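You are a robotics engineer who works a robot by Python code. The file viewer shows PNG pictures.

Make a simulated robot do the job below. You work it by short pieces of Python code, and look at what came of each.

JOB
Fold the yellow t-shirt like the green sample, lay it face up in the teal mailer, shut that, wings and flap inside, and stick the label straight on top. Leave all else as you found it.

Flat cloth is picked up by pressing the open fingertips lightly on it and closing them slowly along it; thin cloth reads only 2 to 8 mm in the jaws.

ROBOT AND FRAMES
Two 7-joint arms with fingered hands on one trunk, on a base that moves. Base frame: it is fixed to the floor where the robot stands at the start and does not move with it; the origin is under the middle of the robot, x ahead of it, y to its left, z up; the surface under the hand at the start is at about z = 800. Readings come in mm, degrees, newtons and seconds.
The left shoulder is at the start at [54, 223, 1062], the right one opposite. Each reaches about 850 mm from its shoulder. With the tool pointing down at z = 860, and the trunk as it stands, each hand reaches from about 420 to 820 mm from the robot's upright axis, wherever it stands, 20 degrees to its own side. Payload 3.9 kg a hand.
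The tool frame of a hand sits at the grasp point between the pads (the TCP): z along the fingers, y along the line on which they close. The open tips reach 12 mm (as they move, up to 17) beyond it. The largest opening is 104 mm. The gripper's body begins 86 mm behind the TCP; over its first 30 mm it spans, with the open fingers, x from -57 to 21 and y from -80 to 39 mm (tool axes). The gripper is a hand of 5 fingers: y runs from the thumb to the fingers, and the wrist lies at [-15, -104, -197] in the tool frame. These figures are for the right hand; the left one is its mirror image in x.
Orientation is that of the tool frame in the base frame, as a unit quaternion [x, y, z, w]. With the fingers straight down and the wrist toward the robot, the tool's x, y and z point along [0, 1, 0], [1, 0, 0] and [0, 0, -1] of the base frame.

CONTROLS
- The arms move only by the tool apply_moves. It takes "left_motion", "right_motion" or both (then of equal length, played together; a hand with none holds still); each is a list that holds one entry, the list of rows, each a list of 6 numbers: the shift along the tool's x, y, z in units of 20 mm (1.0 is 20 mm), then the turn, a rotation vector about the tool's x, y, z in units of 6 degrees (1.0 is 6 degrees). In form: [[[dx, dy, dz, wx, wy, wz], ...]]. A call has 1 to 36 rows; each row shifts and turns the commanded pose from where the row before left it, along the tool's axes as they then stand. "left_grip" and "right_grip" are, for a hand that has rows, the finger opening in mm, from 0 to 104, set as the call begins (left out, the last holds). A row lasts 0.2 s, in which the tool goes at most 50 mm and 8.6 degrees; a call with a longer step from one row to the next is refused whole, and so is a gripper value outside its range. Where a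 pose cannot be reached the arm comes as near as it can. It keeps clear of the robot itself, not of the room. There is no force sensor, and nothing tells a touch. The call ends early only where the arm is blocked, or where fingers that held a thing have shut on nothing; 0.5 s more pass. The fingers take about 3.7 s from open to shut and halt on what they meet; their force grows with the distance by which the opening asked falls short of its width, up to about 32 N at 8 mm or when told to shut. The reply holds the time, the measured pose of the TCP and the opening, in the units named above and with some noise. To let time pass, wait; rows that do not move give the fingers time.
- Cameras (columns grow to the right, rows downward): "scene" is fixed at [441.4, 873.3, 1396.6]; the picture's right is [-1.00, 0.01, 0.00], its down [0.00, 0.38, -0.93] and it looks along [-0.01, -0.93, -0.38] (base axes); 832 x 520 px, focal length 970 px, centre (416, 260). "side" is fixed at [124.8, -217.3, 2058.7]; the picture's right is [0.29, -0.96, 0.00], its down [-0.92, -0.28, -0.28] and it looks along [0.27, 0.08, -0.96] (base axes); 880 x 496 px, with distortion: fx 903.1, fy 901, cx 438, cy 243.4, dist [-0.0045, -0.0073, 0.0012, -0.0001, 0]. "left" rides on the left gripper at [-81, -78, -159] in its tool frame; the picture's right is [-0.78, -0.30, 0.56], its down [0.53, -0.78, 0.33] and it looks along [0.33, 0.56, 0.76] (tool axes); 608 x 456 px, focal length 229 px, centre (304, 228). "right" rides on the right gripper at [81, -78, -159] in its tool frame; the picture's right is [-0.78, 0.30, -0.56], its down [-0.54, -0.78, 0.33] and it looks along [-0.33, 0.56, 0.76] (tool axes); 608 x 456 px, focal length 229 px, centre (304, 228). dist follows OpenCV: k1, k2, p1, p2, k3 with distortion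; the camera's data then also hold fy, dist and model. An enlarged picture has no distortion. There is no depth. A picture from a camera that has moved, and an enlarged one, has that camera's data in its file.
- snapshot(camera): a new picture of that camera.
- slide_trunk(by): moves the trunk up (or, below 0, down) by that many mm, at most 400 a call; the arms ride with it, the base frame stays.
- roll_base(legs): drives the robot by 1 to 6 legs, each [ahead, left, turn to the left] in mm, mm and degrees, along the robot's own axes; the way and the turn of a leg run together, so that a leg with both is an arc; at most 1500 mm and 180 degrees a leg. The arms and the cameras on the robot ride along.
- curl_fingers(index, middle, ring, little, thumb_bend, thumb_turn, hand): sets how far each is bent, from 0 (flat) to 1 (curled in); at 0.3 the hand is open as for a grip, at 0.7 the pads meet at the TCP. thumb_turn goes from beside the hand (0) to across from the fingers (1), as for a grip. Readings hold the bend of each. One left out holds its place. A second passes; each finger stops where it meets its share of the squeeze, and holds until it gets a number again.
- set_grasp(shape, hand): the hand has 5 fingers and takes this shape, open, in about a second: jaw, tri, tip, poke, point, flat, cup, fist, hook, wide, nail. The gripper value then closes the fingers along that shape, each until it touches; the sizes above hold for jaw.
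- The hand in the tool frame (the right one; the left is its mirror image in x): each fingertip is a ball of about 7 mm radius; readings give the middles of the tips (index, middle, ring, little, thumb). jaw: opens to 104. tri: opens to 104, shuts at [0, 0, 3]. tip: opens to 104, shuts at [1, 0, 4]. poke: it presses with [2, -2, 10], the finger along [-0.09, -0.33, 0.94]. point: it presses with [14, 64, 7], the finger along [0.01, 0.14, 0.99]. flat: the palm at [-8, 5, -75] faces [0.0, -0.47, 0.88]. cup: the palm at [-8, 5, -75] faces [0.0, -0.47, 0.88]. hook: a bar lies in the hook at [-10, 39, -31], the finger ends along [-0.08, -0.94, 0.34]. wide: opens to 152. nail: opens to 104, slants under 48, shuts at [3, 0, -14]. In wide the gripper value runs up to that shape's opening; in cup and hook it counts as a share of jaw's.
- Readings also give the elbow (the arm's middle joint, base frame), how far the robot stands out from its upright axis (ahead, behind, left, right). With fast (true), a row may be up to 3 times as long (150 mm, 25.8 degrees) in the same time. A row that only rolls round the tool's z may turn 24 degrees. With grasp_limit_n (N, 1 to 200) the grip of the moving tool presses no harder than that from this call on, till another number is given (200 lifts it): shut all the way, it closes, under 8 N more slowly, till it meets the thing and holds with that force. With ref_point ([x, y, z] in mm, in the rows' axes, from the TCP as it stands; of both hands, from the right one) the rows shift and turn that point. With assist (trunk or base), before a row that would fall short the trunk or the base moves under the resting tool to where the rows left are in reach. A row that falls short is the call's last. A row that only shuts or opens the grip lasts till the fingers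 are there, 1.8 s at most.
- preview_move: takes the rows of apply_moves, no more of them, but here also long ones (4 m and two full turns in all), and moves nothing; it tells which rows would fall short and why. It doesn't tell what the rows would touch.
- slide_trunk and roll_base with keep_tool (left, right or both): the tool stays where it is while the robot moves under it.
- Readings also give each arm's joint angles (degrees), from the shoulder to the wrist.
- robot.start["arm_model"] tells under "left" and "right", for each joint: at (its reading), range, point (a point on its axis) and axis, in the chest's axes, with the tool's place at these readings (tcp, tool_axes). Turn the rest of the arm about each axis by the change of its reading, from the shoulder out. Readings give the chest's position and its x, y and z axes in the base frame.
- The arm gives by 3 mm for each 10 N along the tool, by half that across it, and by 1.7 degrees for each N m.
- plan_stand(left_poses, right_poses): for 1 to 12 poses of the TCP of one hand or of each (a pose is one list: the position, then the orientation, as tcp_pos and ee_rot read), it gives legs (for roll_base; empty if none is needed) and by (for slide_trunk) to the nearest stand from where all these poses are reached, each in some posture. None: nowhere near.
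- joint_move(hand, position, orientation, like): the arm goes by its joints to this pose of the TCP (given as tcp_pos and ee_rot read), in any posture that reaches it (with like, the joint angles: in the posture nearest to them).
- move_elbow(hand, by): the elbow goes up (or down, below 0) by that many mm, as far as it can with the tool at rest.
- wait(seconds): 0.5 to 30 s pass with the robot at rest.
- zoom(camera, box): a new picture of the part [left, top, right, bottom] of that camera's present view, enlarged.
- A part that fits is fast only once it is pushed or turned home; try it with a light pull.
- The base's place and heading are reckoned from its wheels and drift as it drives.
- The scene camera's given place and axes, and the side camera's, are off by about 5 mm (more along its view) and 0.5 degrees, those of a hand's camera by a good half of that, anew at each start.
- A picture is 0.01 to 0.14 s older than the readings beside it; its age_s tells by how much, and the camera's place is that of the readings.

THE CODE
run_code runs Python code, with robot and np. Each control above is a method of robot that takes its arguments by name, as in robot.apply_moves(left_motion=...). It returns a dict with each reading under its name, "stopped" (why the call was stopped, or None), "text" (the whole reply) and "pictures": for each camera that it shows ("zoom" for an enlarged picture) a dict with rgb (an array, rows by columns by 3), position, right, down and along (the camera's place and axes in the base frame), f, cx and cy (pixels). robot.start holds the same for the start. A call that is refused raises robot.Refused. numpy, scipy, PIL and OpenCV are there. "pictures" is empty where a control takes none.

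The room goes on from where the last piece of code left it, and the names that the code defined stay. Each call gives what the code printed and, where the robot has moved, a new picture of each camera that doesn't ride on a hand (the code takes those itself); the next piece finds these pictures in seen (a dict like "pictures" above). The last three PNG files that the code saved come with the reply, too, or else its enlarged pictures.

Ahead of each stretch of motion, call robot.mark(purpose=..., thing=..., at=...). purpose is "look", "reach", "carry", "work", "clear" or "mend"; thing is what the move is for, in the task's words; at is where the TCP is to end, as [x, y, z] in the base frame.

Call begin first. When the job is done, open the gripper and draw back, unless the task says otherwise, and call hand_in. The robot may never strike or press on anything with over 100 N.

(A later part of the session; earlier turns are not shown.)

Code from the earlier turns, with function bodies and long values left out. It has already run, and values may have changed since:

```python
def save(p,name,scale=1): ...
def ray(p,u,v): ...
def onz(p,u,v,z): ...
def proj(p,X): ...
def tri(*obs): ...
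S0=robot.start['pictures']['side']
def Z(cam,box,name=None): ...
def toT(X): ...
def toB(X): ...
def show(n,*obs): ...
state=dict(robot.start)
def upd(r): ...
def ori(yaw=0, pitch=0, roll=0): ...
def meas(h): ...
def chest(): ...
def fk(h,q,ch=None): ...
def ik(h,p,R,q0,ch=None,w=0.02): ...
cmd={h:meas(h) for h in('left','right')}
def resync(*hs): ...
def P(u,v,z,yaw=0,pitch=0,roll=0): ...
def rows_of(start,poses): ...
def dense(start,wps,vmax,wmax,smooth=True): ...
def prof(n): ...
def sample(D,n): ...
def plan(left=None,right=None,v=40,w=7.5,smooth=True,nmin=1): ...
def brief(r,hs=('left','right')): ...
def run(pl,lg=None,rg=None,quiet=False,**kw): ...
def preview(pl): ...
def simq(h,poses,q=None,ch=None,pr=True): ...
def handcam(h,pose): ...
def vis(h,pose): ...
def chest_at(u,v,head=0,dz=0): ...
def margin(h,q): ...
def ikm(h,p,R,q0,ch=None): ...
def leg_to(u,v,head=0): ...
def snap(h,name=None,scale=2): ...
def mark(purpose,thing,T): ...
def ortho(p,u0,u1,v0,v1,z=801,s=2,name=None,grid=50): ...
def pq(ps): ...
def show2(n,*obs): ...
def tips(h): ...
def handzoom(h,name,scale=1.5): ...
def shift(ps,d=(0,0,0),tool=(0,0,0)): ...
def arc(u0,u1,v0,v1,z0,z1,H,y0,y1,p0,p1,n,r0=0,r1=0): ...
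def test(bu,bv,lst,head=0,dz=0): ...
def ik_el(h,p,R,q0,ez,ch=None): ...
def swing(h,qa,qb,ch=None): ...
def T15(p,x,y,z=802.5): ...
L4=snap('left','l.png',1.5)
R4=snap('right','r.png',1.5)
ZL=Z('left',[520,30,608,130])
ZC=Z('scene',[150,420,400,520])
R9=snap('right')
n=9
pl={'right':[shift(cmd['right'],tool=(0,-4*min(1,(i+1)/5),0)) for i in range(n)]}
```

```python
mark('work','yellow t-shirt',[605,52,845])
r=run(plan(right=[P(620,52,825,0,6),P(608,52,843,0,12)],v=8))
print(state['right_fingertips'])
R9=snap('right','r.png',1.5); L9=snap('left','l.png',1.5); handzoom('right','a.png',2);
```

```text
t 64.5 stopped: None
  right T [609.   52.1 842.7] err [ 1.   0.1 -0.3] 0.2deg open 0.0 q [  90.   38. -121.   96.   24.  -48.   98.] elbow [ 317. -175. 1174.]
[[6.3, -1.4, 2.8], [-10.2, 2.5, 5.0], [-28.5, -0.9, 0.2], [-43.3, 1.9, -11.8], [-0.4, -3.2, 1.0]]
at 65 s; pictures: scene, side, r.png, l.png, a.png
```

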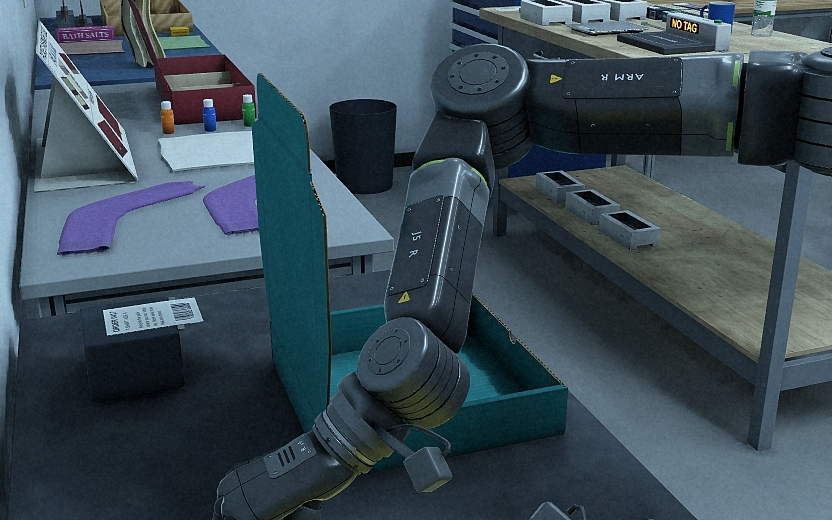

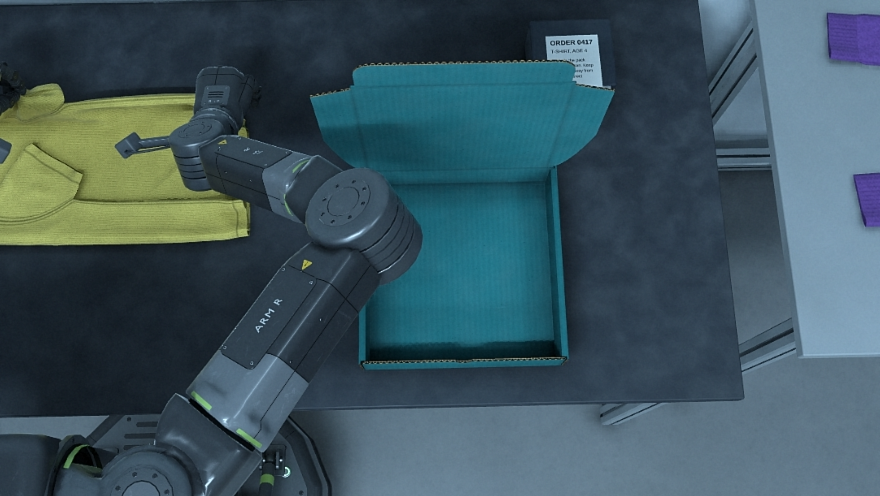

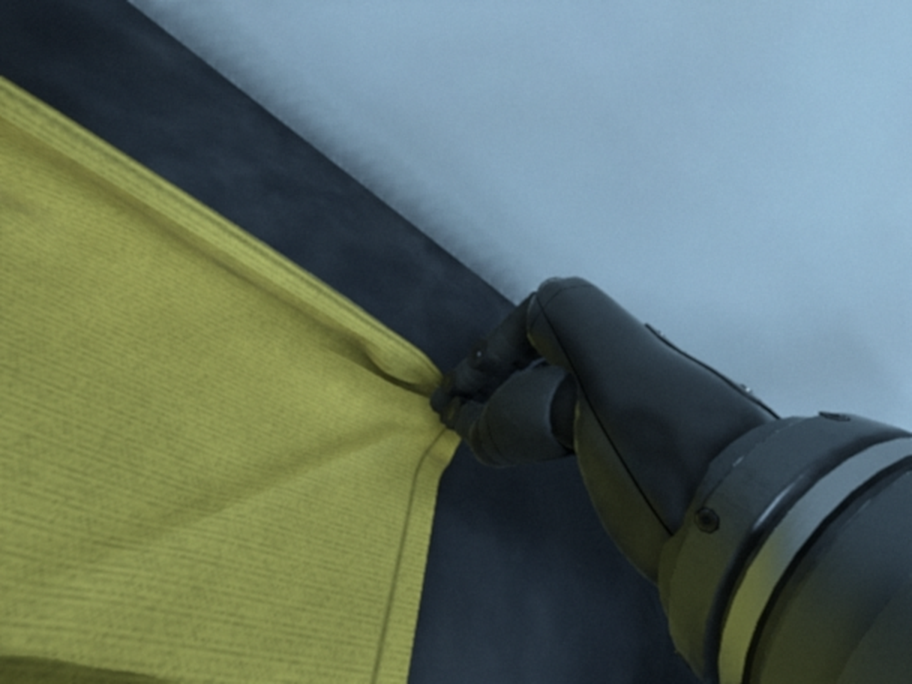

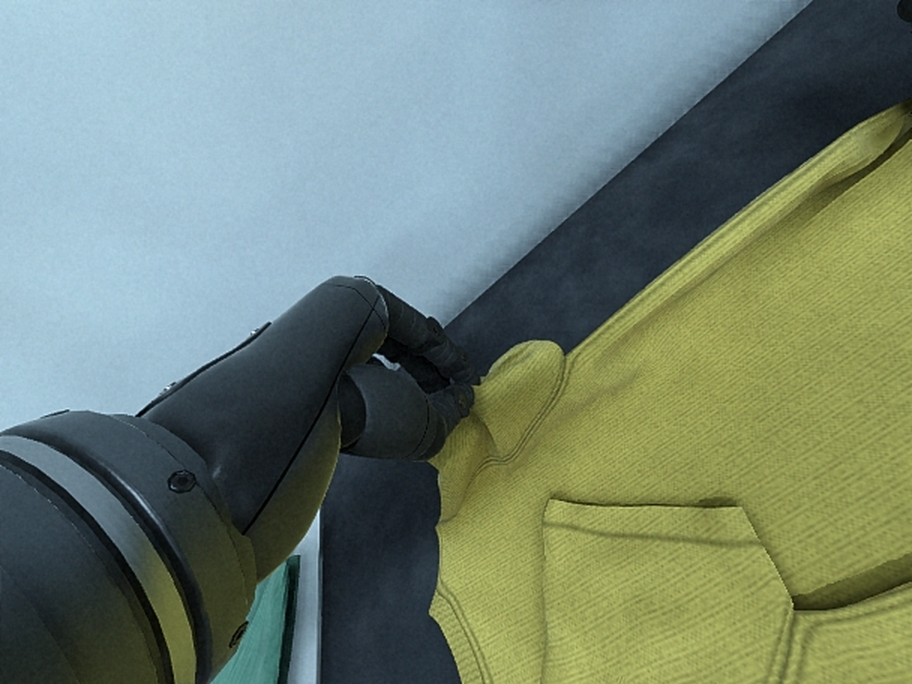

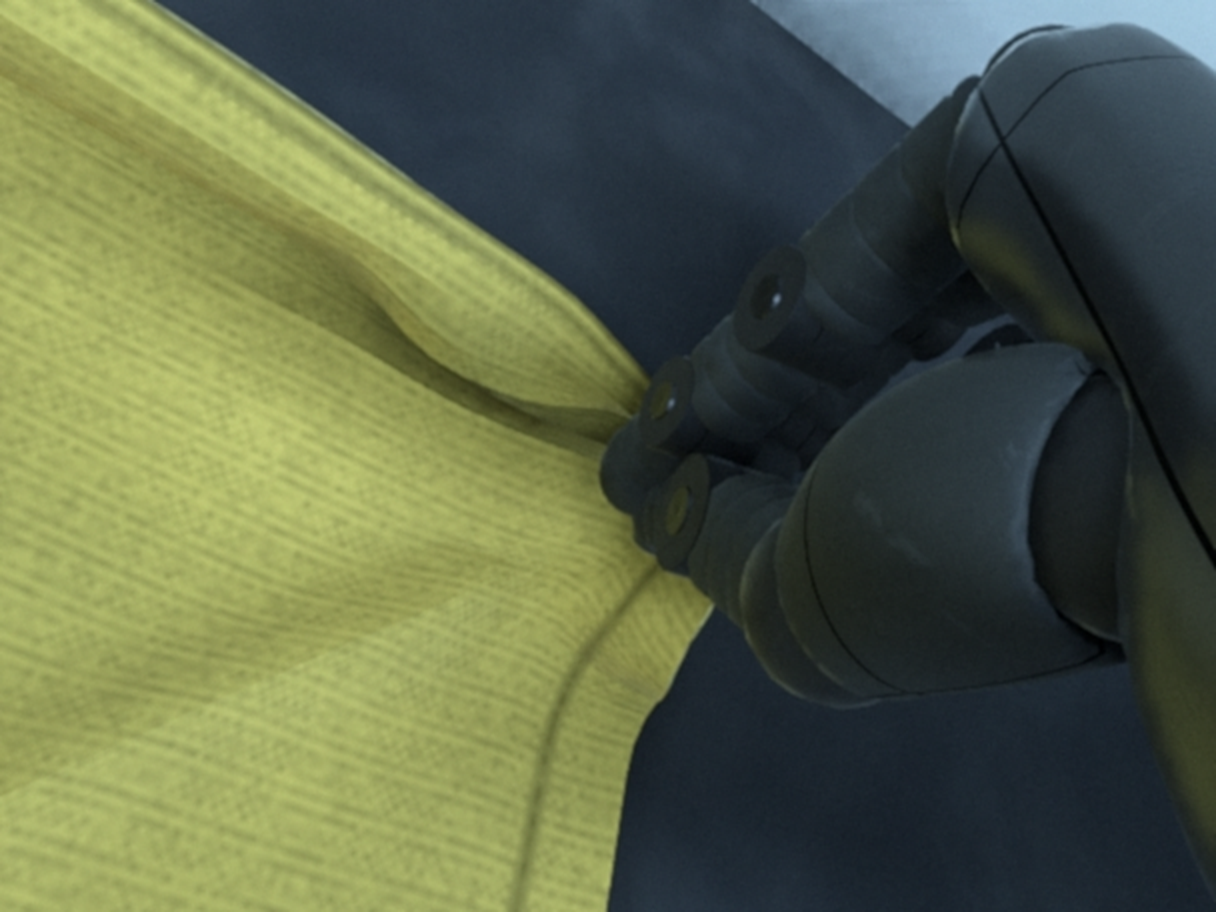

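```python
aL=arc(683,533,340,344,812,826,76,-25,5,2,26,18)[9:]
w=prof(9); s=np.cumsum(w)/w.sum()
aR=[P(608-29*np.sin(t*np.pi/2),52,823+20*np.cos(t*np.pi/2),0,12+14*t) for t in s]
mark('work','yellow t-shirt',[533,344,826])
r=run({'left':aL,'right':aR})
L5=snap('left','l.png',1.5); R5=snap('right','r.png',1.5)
S5=Z('side',[0,20,440,380]); ortho(S5,380,720,-20,400,z=803,s=2,name='a.png');
```

```text
t 66.7 stopped: None
  left T [533.  343.3 826.4] err [-0.  -0.7  0.4] 0.3deg open 0.2 q [  74.   31. -115.  110.   -2.  -82.  114.] elbow [ 326.  613. 1095.]
  right T [579.7  52.4 822.8] err [ 0.7  0.4 -0.2] 0.3deg open 0.0 q [  80.   42. -119.  104.   -6.  -60.  114.] elbow [ 297. -190. 1127.]
at 67 s; pictures: scene, side, l.png, r.png, a.png
```

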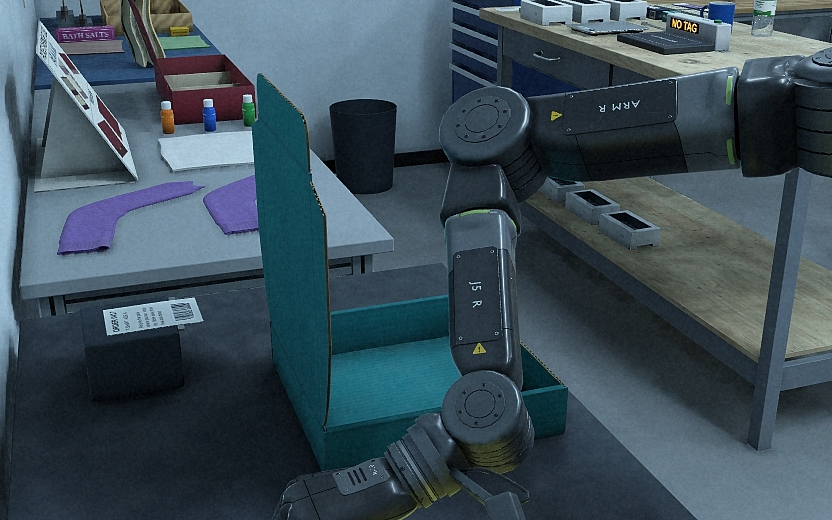

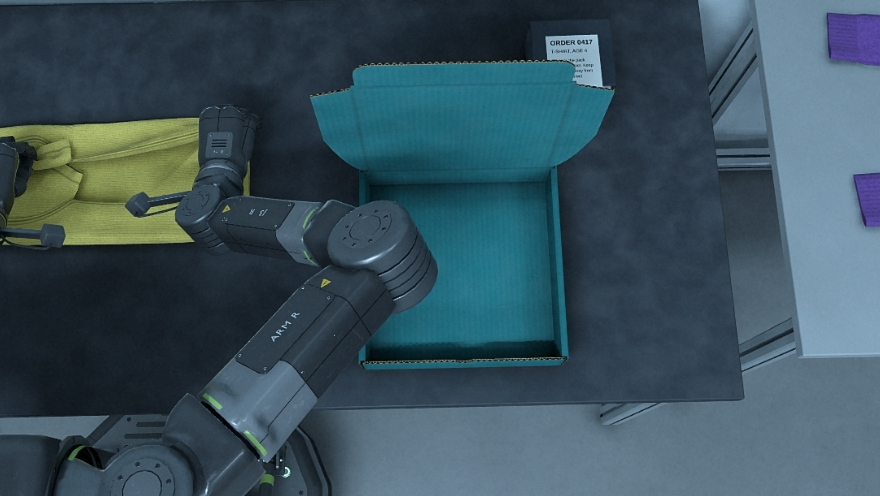

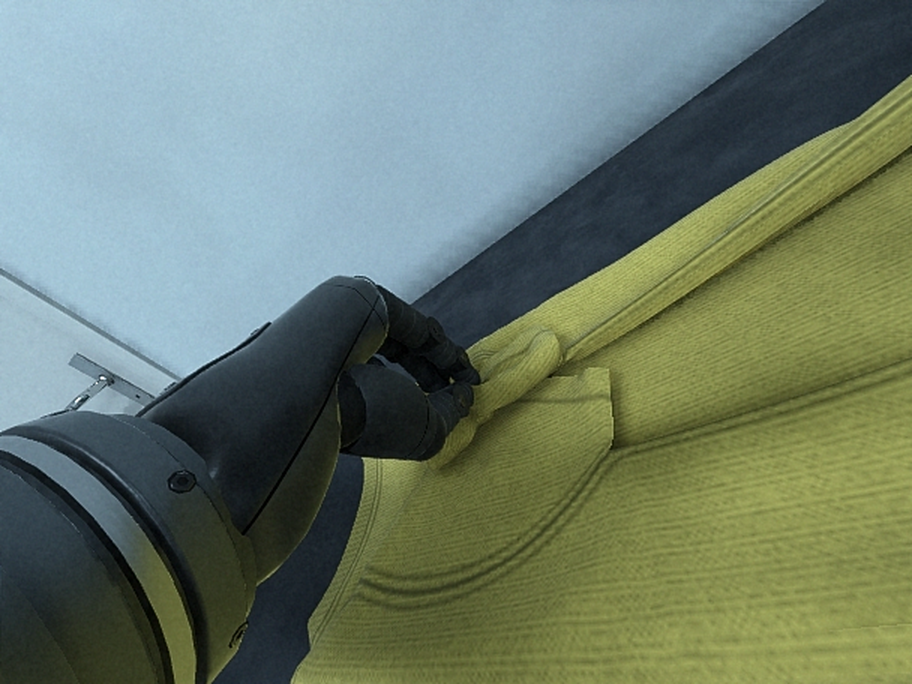

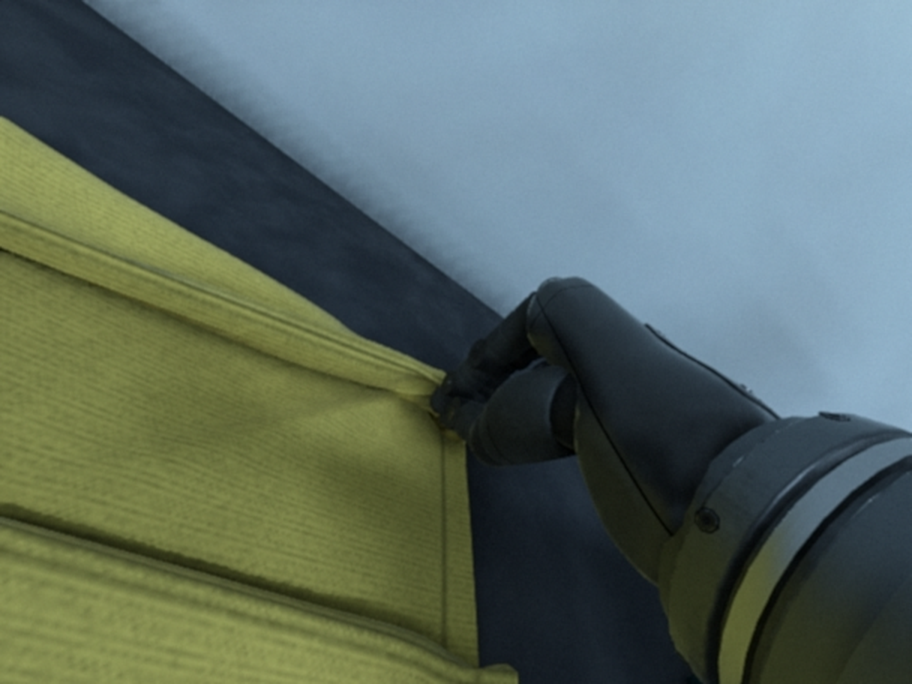

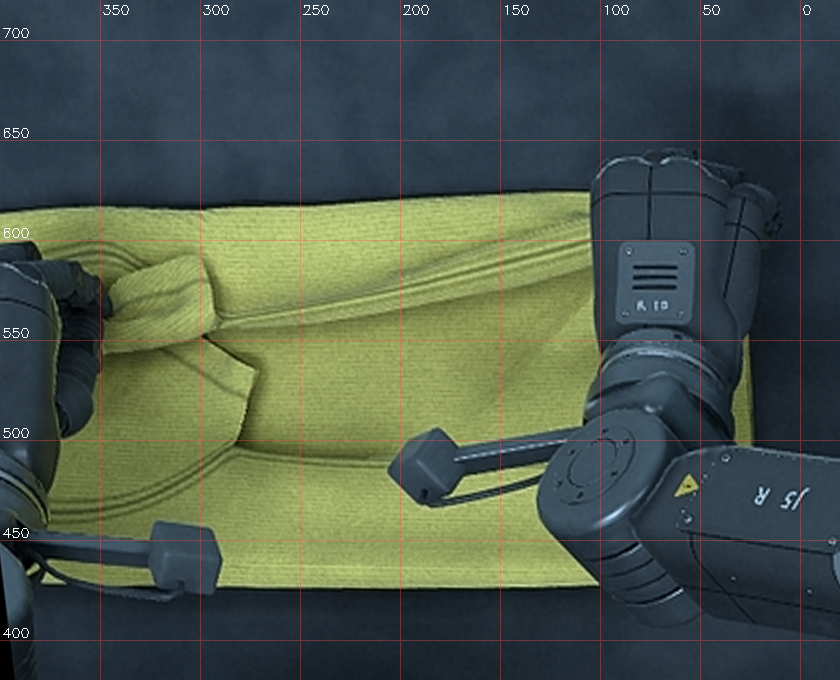

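```python
mark('work','yellow t-shirt',[526,344,826])
r=run(plan(left=[P(526,344,826,5,26)],right=[P(557,52,823,0,26)],v=7),quiet=True)
mark('clear','yellow t-shirt',[524,344,836])
r=run(plan(left=[P(524,344,836,5,12)],right=[P(555,52,832,0,12)],nmin=7),lg=36,rg=34)
L5=snap('left','l.png',1.5); R5=snap('right','r.png',1.5)
S5=Z('side',[0,20,440,380]); ortho(S5,380,720,-20,400,z=803,s=2,name='a.png');
```

```text
t 69.9 stopped: None
  left T [524.5 342.8 835.8] err [ 0.5 -1.2 -0.2] 0.2deg open 36.9 q [  79.   33. -110.  110.   18.  -75.  105.] elbow [ 329.  622. 1123.]
  right T [555.3  52.3 831.9] err [ 0.3  0.3 -0.1] 0.3deg open 34.0 q [  87.   43. -120.  107.   17.  -56.  103.] elbow [ 300. -196. 1162.]
at 70 s; pictures: scene, side, l.png, r.png, a.png
```

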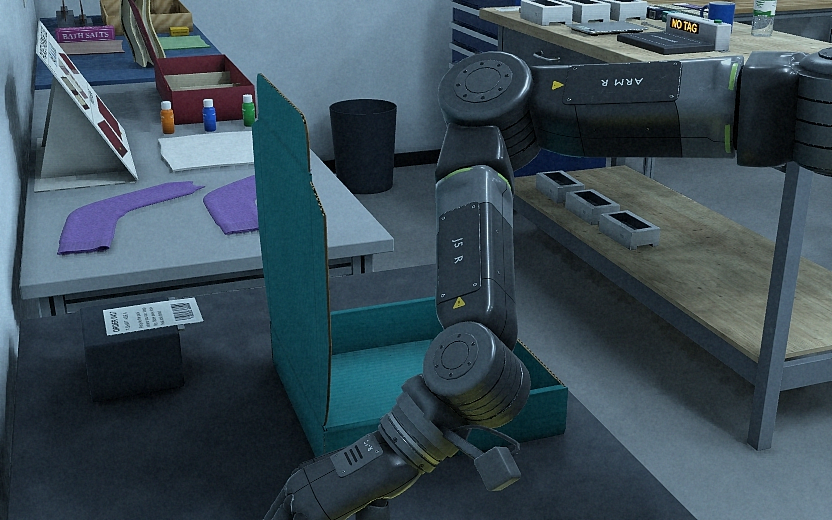

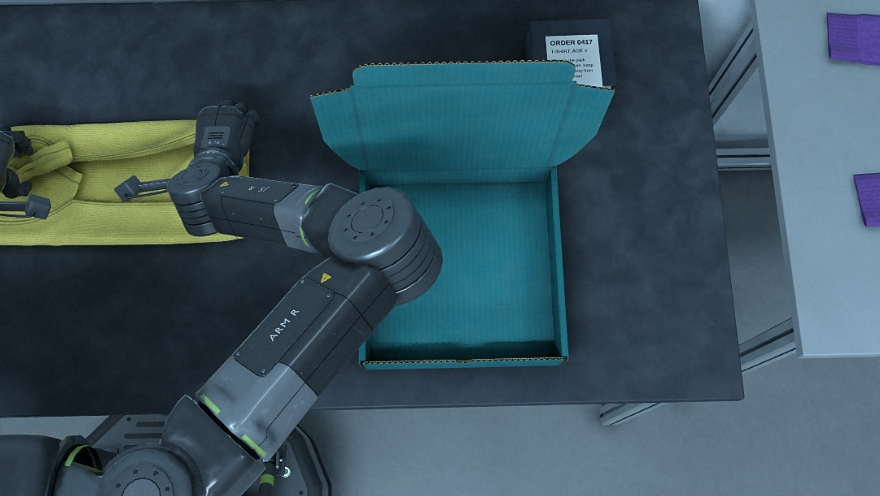

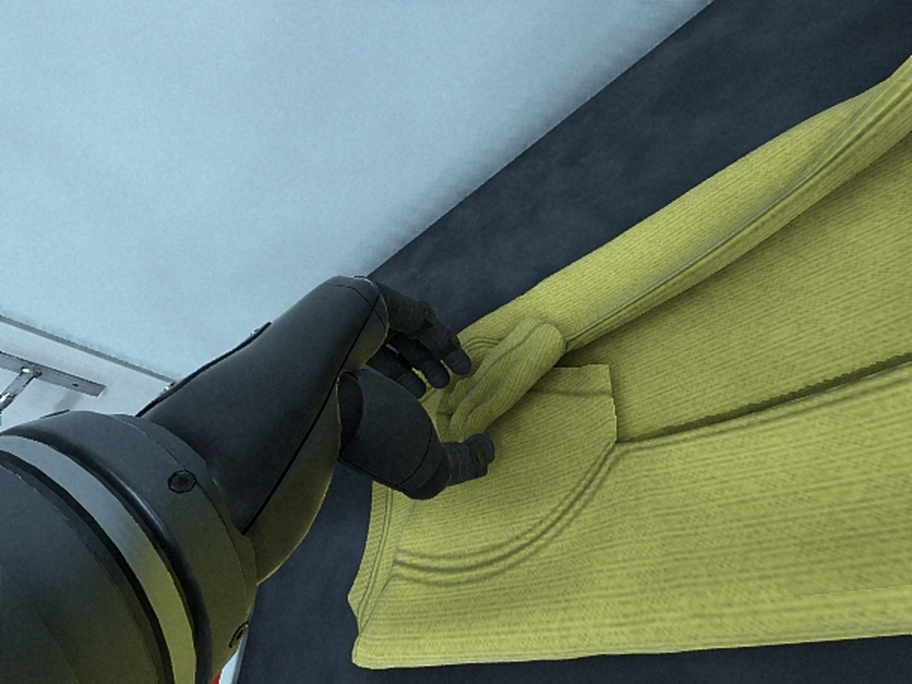

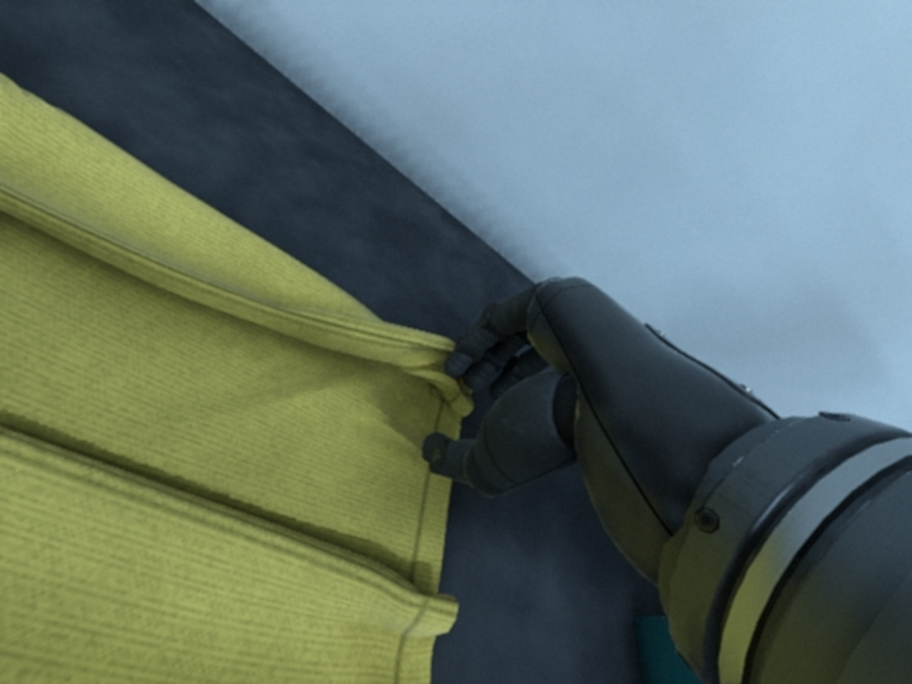

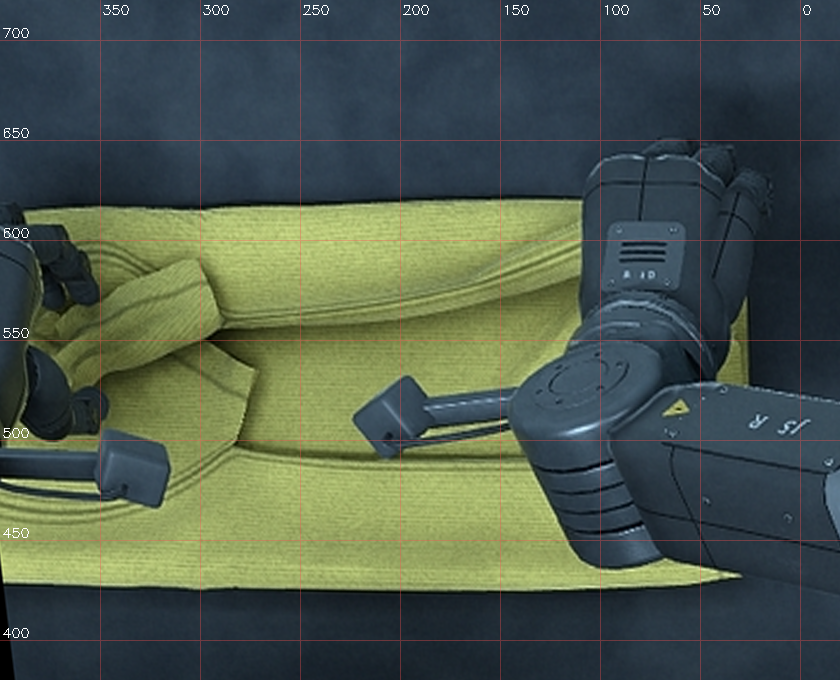

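```python
ZR=Z('right',[180,170,380,340]); save(ZR,'r.png',2)
ortho(ZR,480,660,0,200,z=810,s=4,name='a.png',grid=20); print(toT(tips('right')),toT(tips('left')))
ZL=Z('left',[250,190,440,340]); save(ZL,'l.png',2)
```

```text
[[580.   58.2 832.7]
 [579.2  41.3 832.9]
 [580.2  24.2 837.4]
 [578.    8.8 849.9]
 [530.2  52.5 824.2]] [[550.4 339.  837. ]
 [548.5 355.7 836.8]
 [547.5 372.3 840.8]
 [544.6 387.  853. ]
 [499.5 340.4 827.5]]
at 70 s; pictures: r.png, a.png, l.png
```

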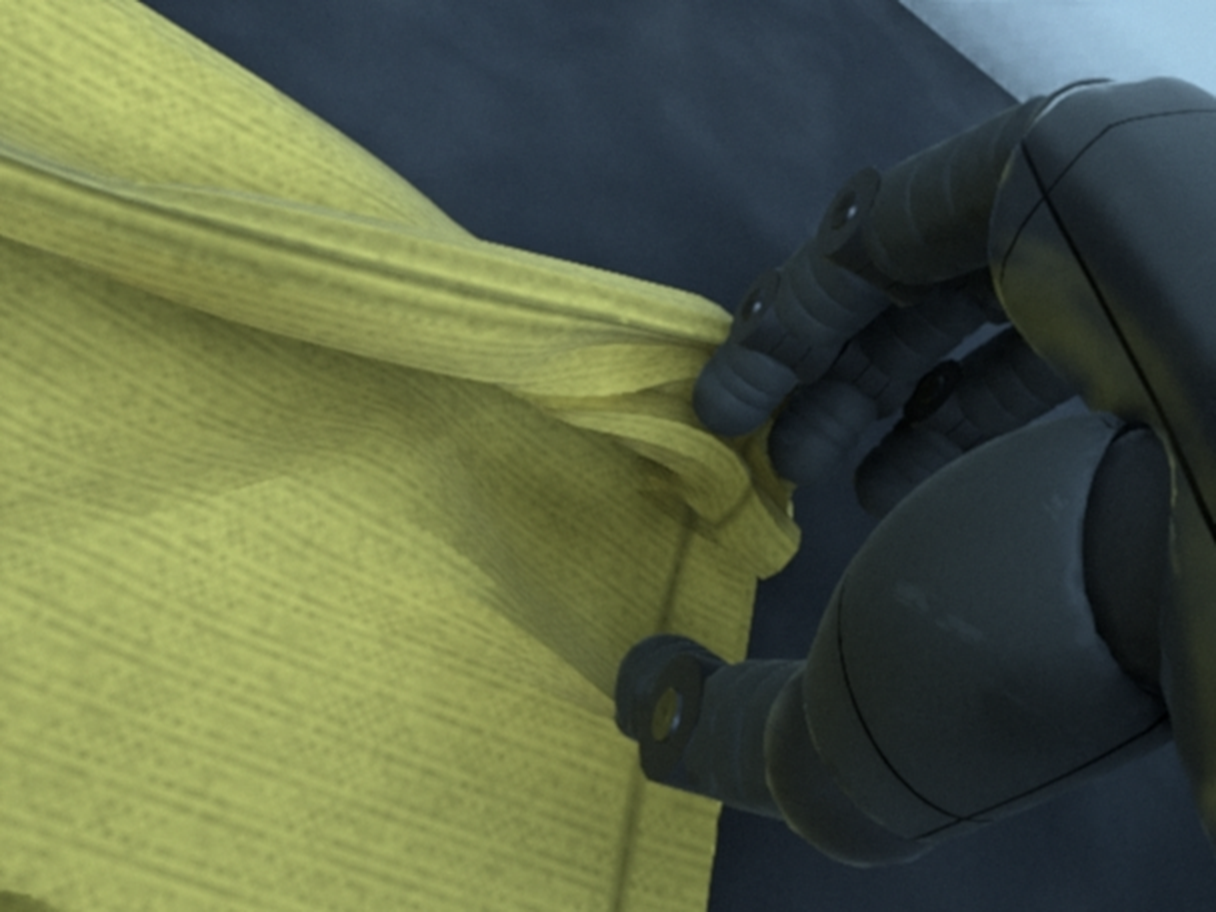

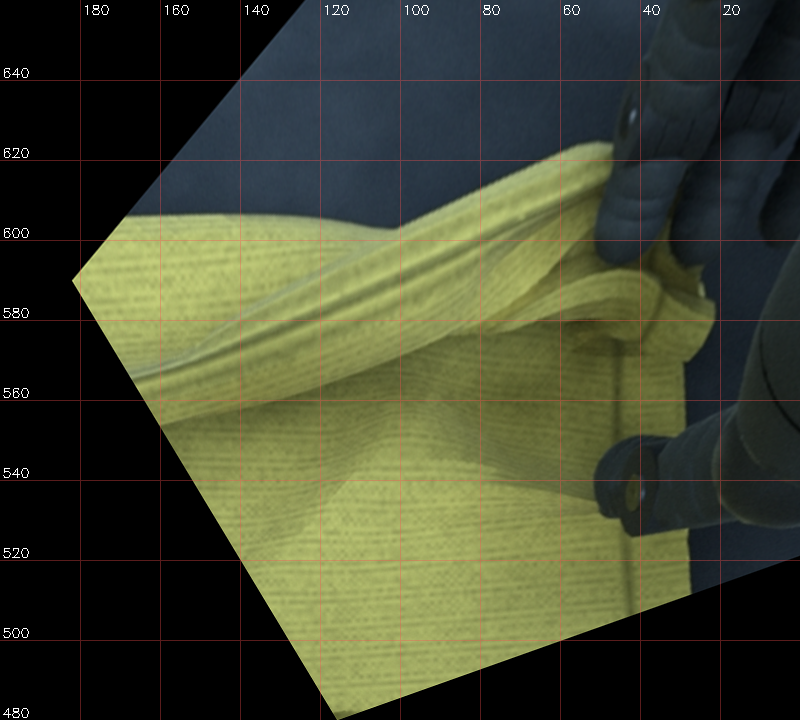

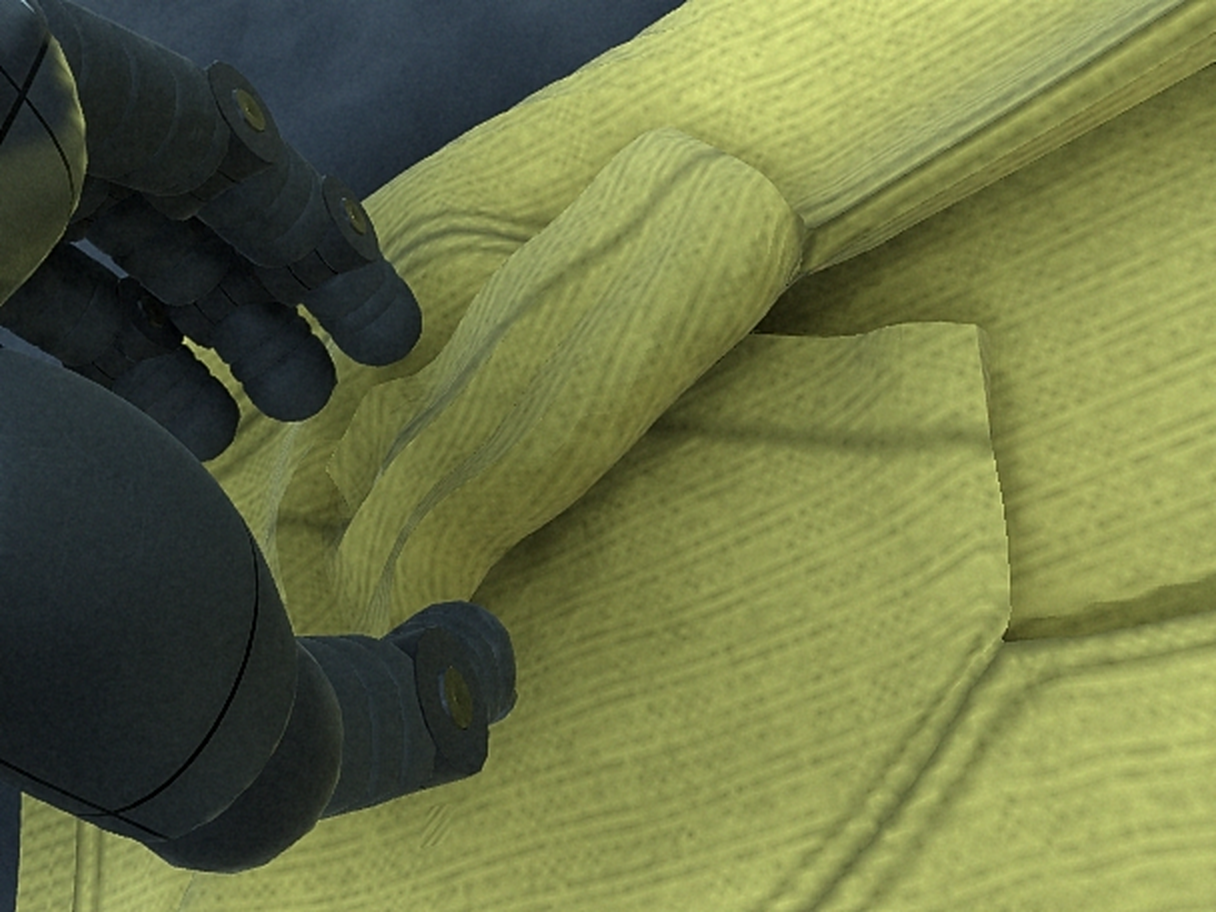

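```python
mark('work','yellow t-shirt',[440,345,870])
pl=plan(left=[P(545,338,850,5,0),P(568,333,838,8,-12),P(556,333,830,8,-12),P(500,338,830,8,-12),P(445,345,830,8,-12),P(440,345,875,0,-6)],
        right=[P(562,52,862,0,2),P(606,55,850,0,-12),P(603,55,829,0,-12),P(555,55,828,0,-12),P(508,55,828,0,-12),P(490,55,880,5,-6)],v=14,w=6)
r=run(pl)
L5=snap('left','l.png',1.5); R5=snap('right','r.png',1.5)
S5=Z('side',[0,20,440,380]); ortho(S5,380,720,-20,400,z=803,s=2,name='a.png');
```

```text
t 74.6 stopped: None
  left T [439.9 344.2 874.7] err [-0.1 -0.8 -0.3] 0.3deg open 36.7 q [  87.   38. -107.  122.   44.  -76.   95.] elbow [ 319.  649. 1164.]
  right T [490.3  55.6 879.7] err [ 0.3  0.6 -0.3] 0.2deg open 34.0 q [ 100.   47. -121.  115.   51.  -55.   80.] elbow [ 285. -212. 1216.]
at 75 s; pictures: scene, side, l.png, r.png, a.png
```

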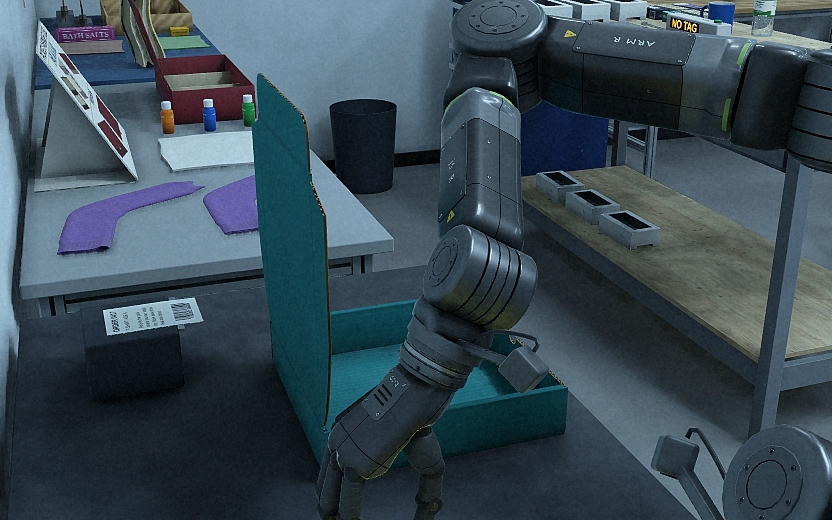

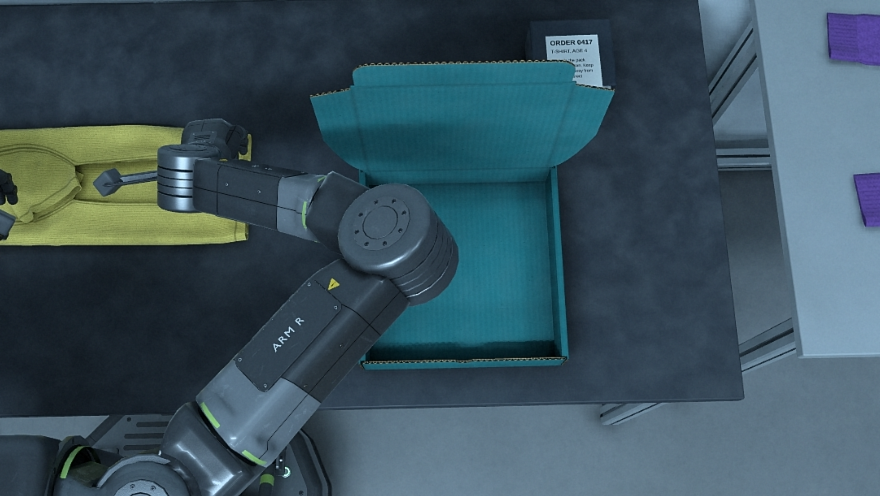

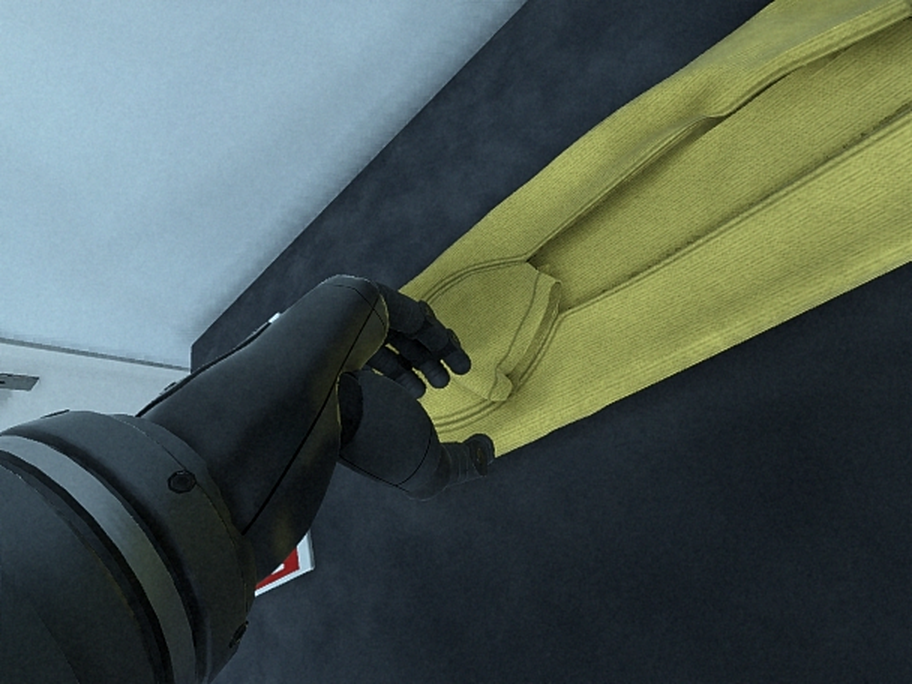

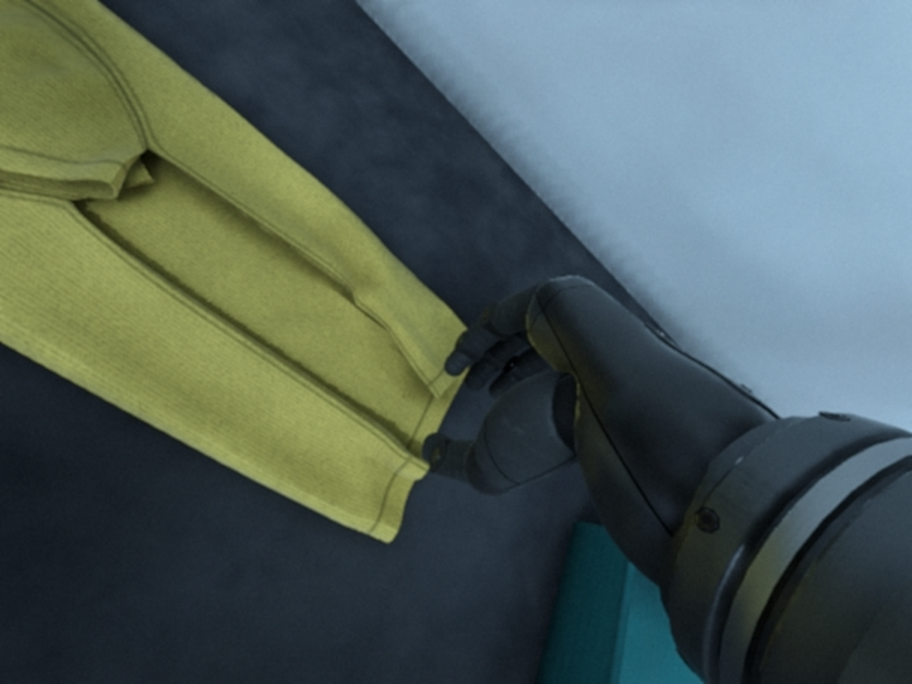

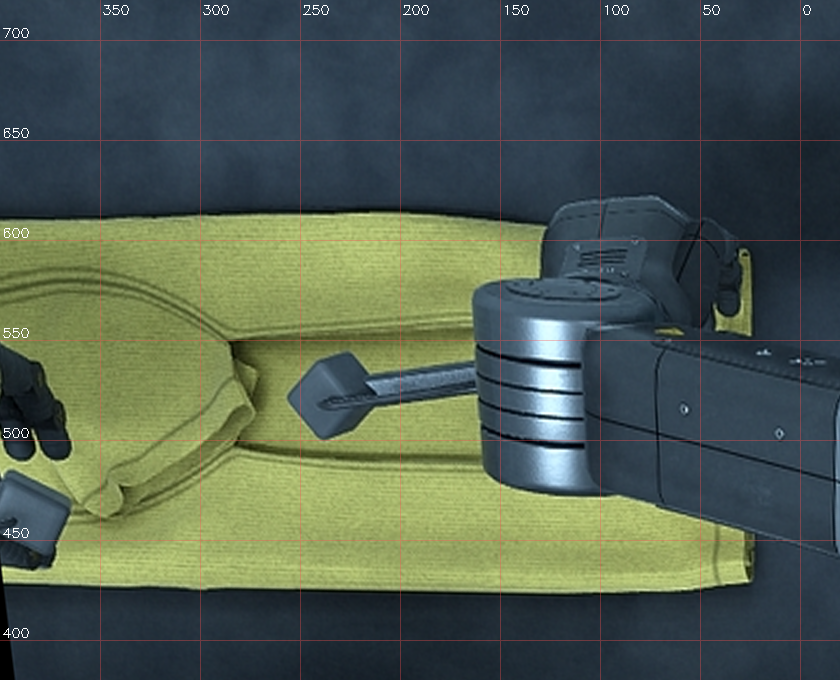

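```python
ortho(R5,380,640,-20,320,z=805,s=2.5,name='a.png',grid=20); ortho(L5,380,640,20,420,z=805,s=2.5,name='b.png',grid=20)
pl=plan(left=[P(540,200,900,-55,0),P(563,75,870,-88,2),P(563,62,840,-90,2)],right=[P(450,62,880,45,0),P(443,62,860,70,2),P(443,62,840,72,2)],v=30)
print(len(pl['left'])); preview(pl); simq('left',pl['left']); simq('right',pl['right']);
```

```text
15
every row is in reach
left fingertips at the last pose, as now bent (base frame): [[518.0, 208.0, 837.0], [535.0, 214.0, 837.0], [550.0, 218.0, 841.0], [564.0, 222.0, 853.0], [508.0, 259.0, 836.0]]
right fingertips at the last pose, as now bent (base frame): [[396.0, 222.0, 837.0], [413.0, 222.0, 837.0], [430.0, 223.0, 841.0], [445.0, 223.0, 853.0], [402.0, 173.0, 836.0]]
left q [ 74. -14. -85.  27. 108. -55. -61.] worst err 0.0 elbow [ 348.  360. 1096.]
right q [  95.   55. -124.  106.  112.  -25.  -42.] worst err 0.0 elbow [ 252. -243. 1191.]
at 75 s; pictures: scene, side, a.png, b.png
```

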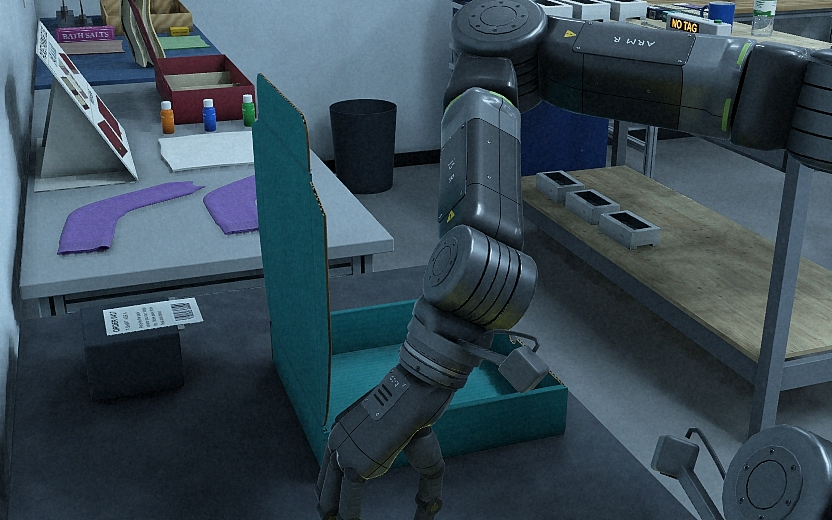

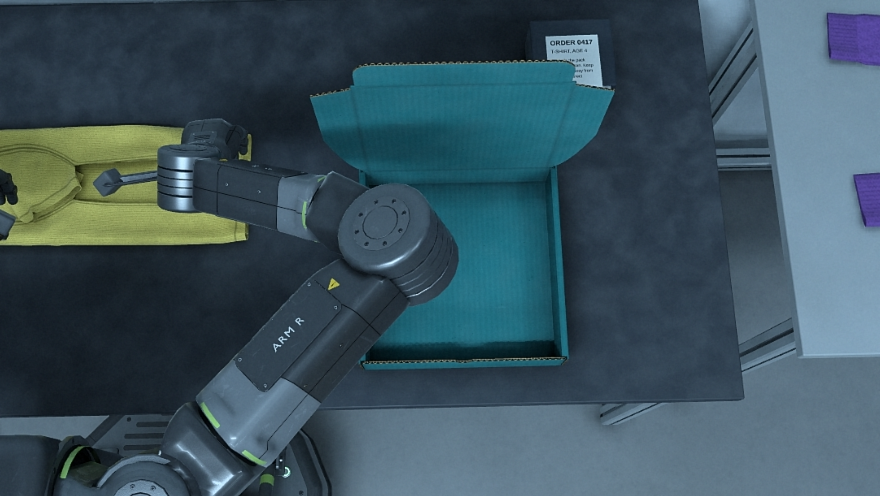

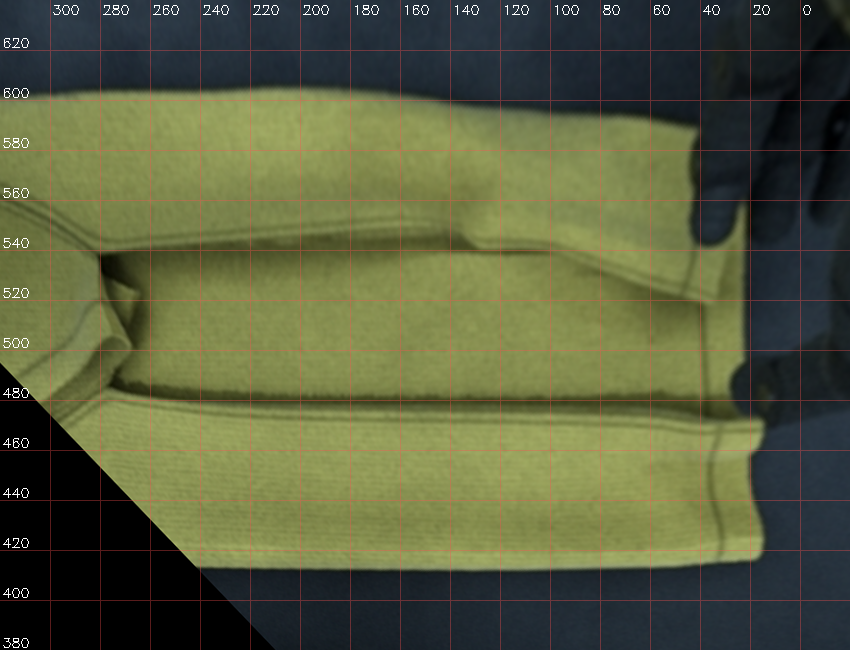

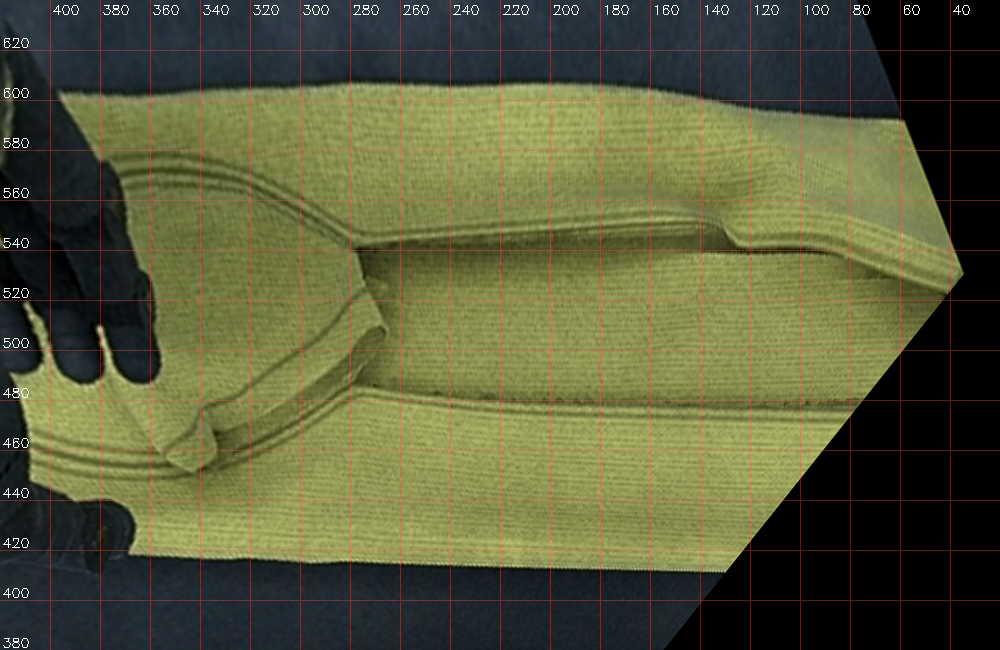

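```python
mark('reach','yellow t-shirt',[564,67,835])
pl=plan(left=[P(540,200,900,-55,0),P(564,80,868,-88,2),P(564,67,835,-90,2)],right=[P(448,62,880,45,0),P(438,62,858,70,2),P(438,63,835,72,2)],v=30)
r=run(pl,lg=46,rg=46)
print(toT(tips('left')),toT(tips('right')))
L5=snap('left','l.png',1.5); R5=snap('right','r.png',1.5)
ortho(L5,380,640,-20,200,z=805,s=3,name='b.png',grid=20);
```

```text
t 78.7 stopped: None
  left T [564.2  66.  834.7] err [ 0.2 -1.  -0.3] 0.2deg open 45.9 q [ 74. -12. -88.  31. 110. -54. -60.] elbow [ 352.  372. 1095.]
  right T [438.2  62.6 834.5] err [ 0.2 -0.4 -0.5] 0.1deg open 45.0 q [  90.   56. -119.  108.  105.  -27.  -37.] elbow [ 245. -249. 1175.]
[[558.6  36.3 831. ]
 [575.6  35.8 832.3]
 [591.3  36.2 835.7]
 [606.1  33.6 848. ]
 [564.3  97.  831.3]] [[442.1  93.2 831.5]
 [458.4  88.  831. ]
 [474.8  82.8 835.3]
 [488.7  79.5 847.7]
 [428.9  33.4 830.5]]
at 79 s; pictures: scene, side, l.png, r.png, b.png
```

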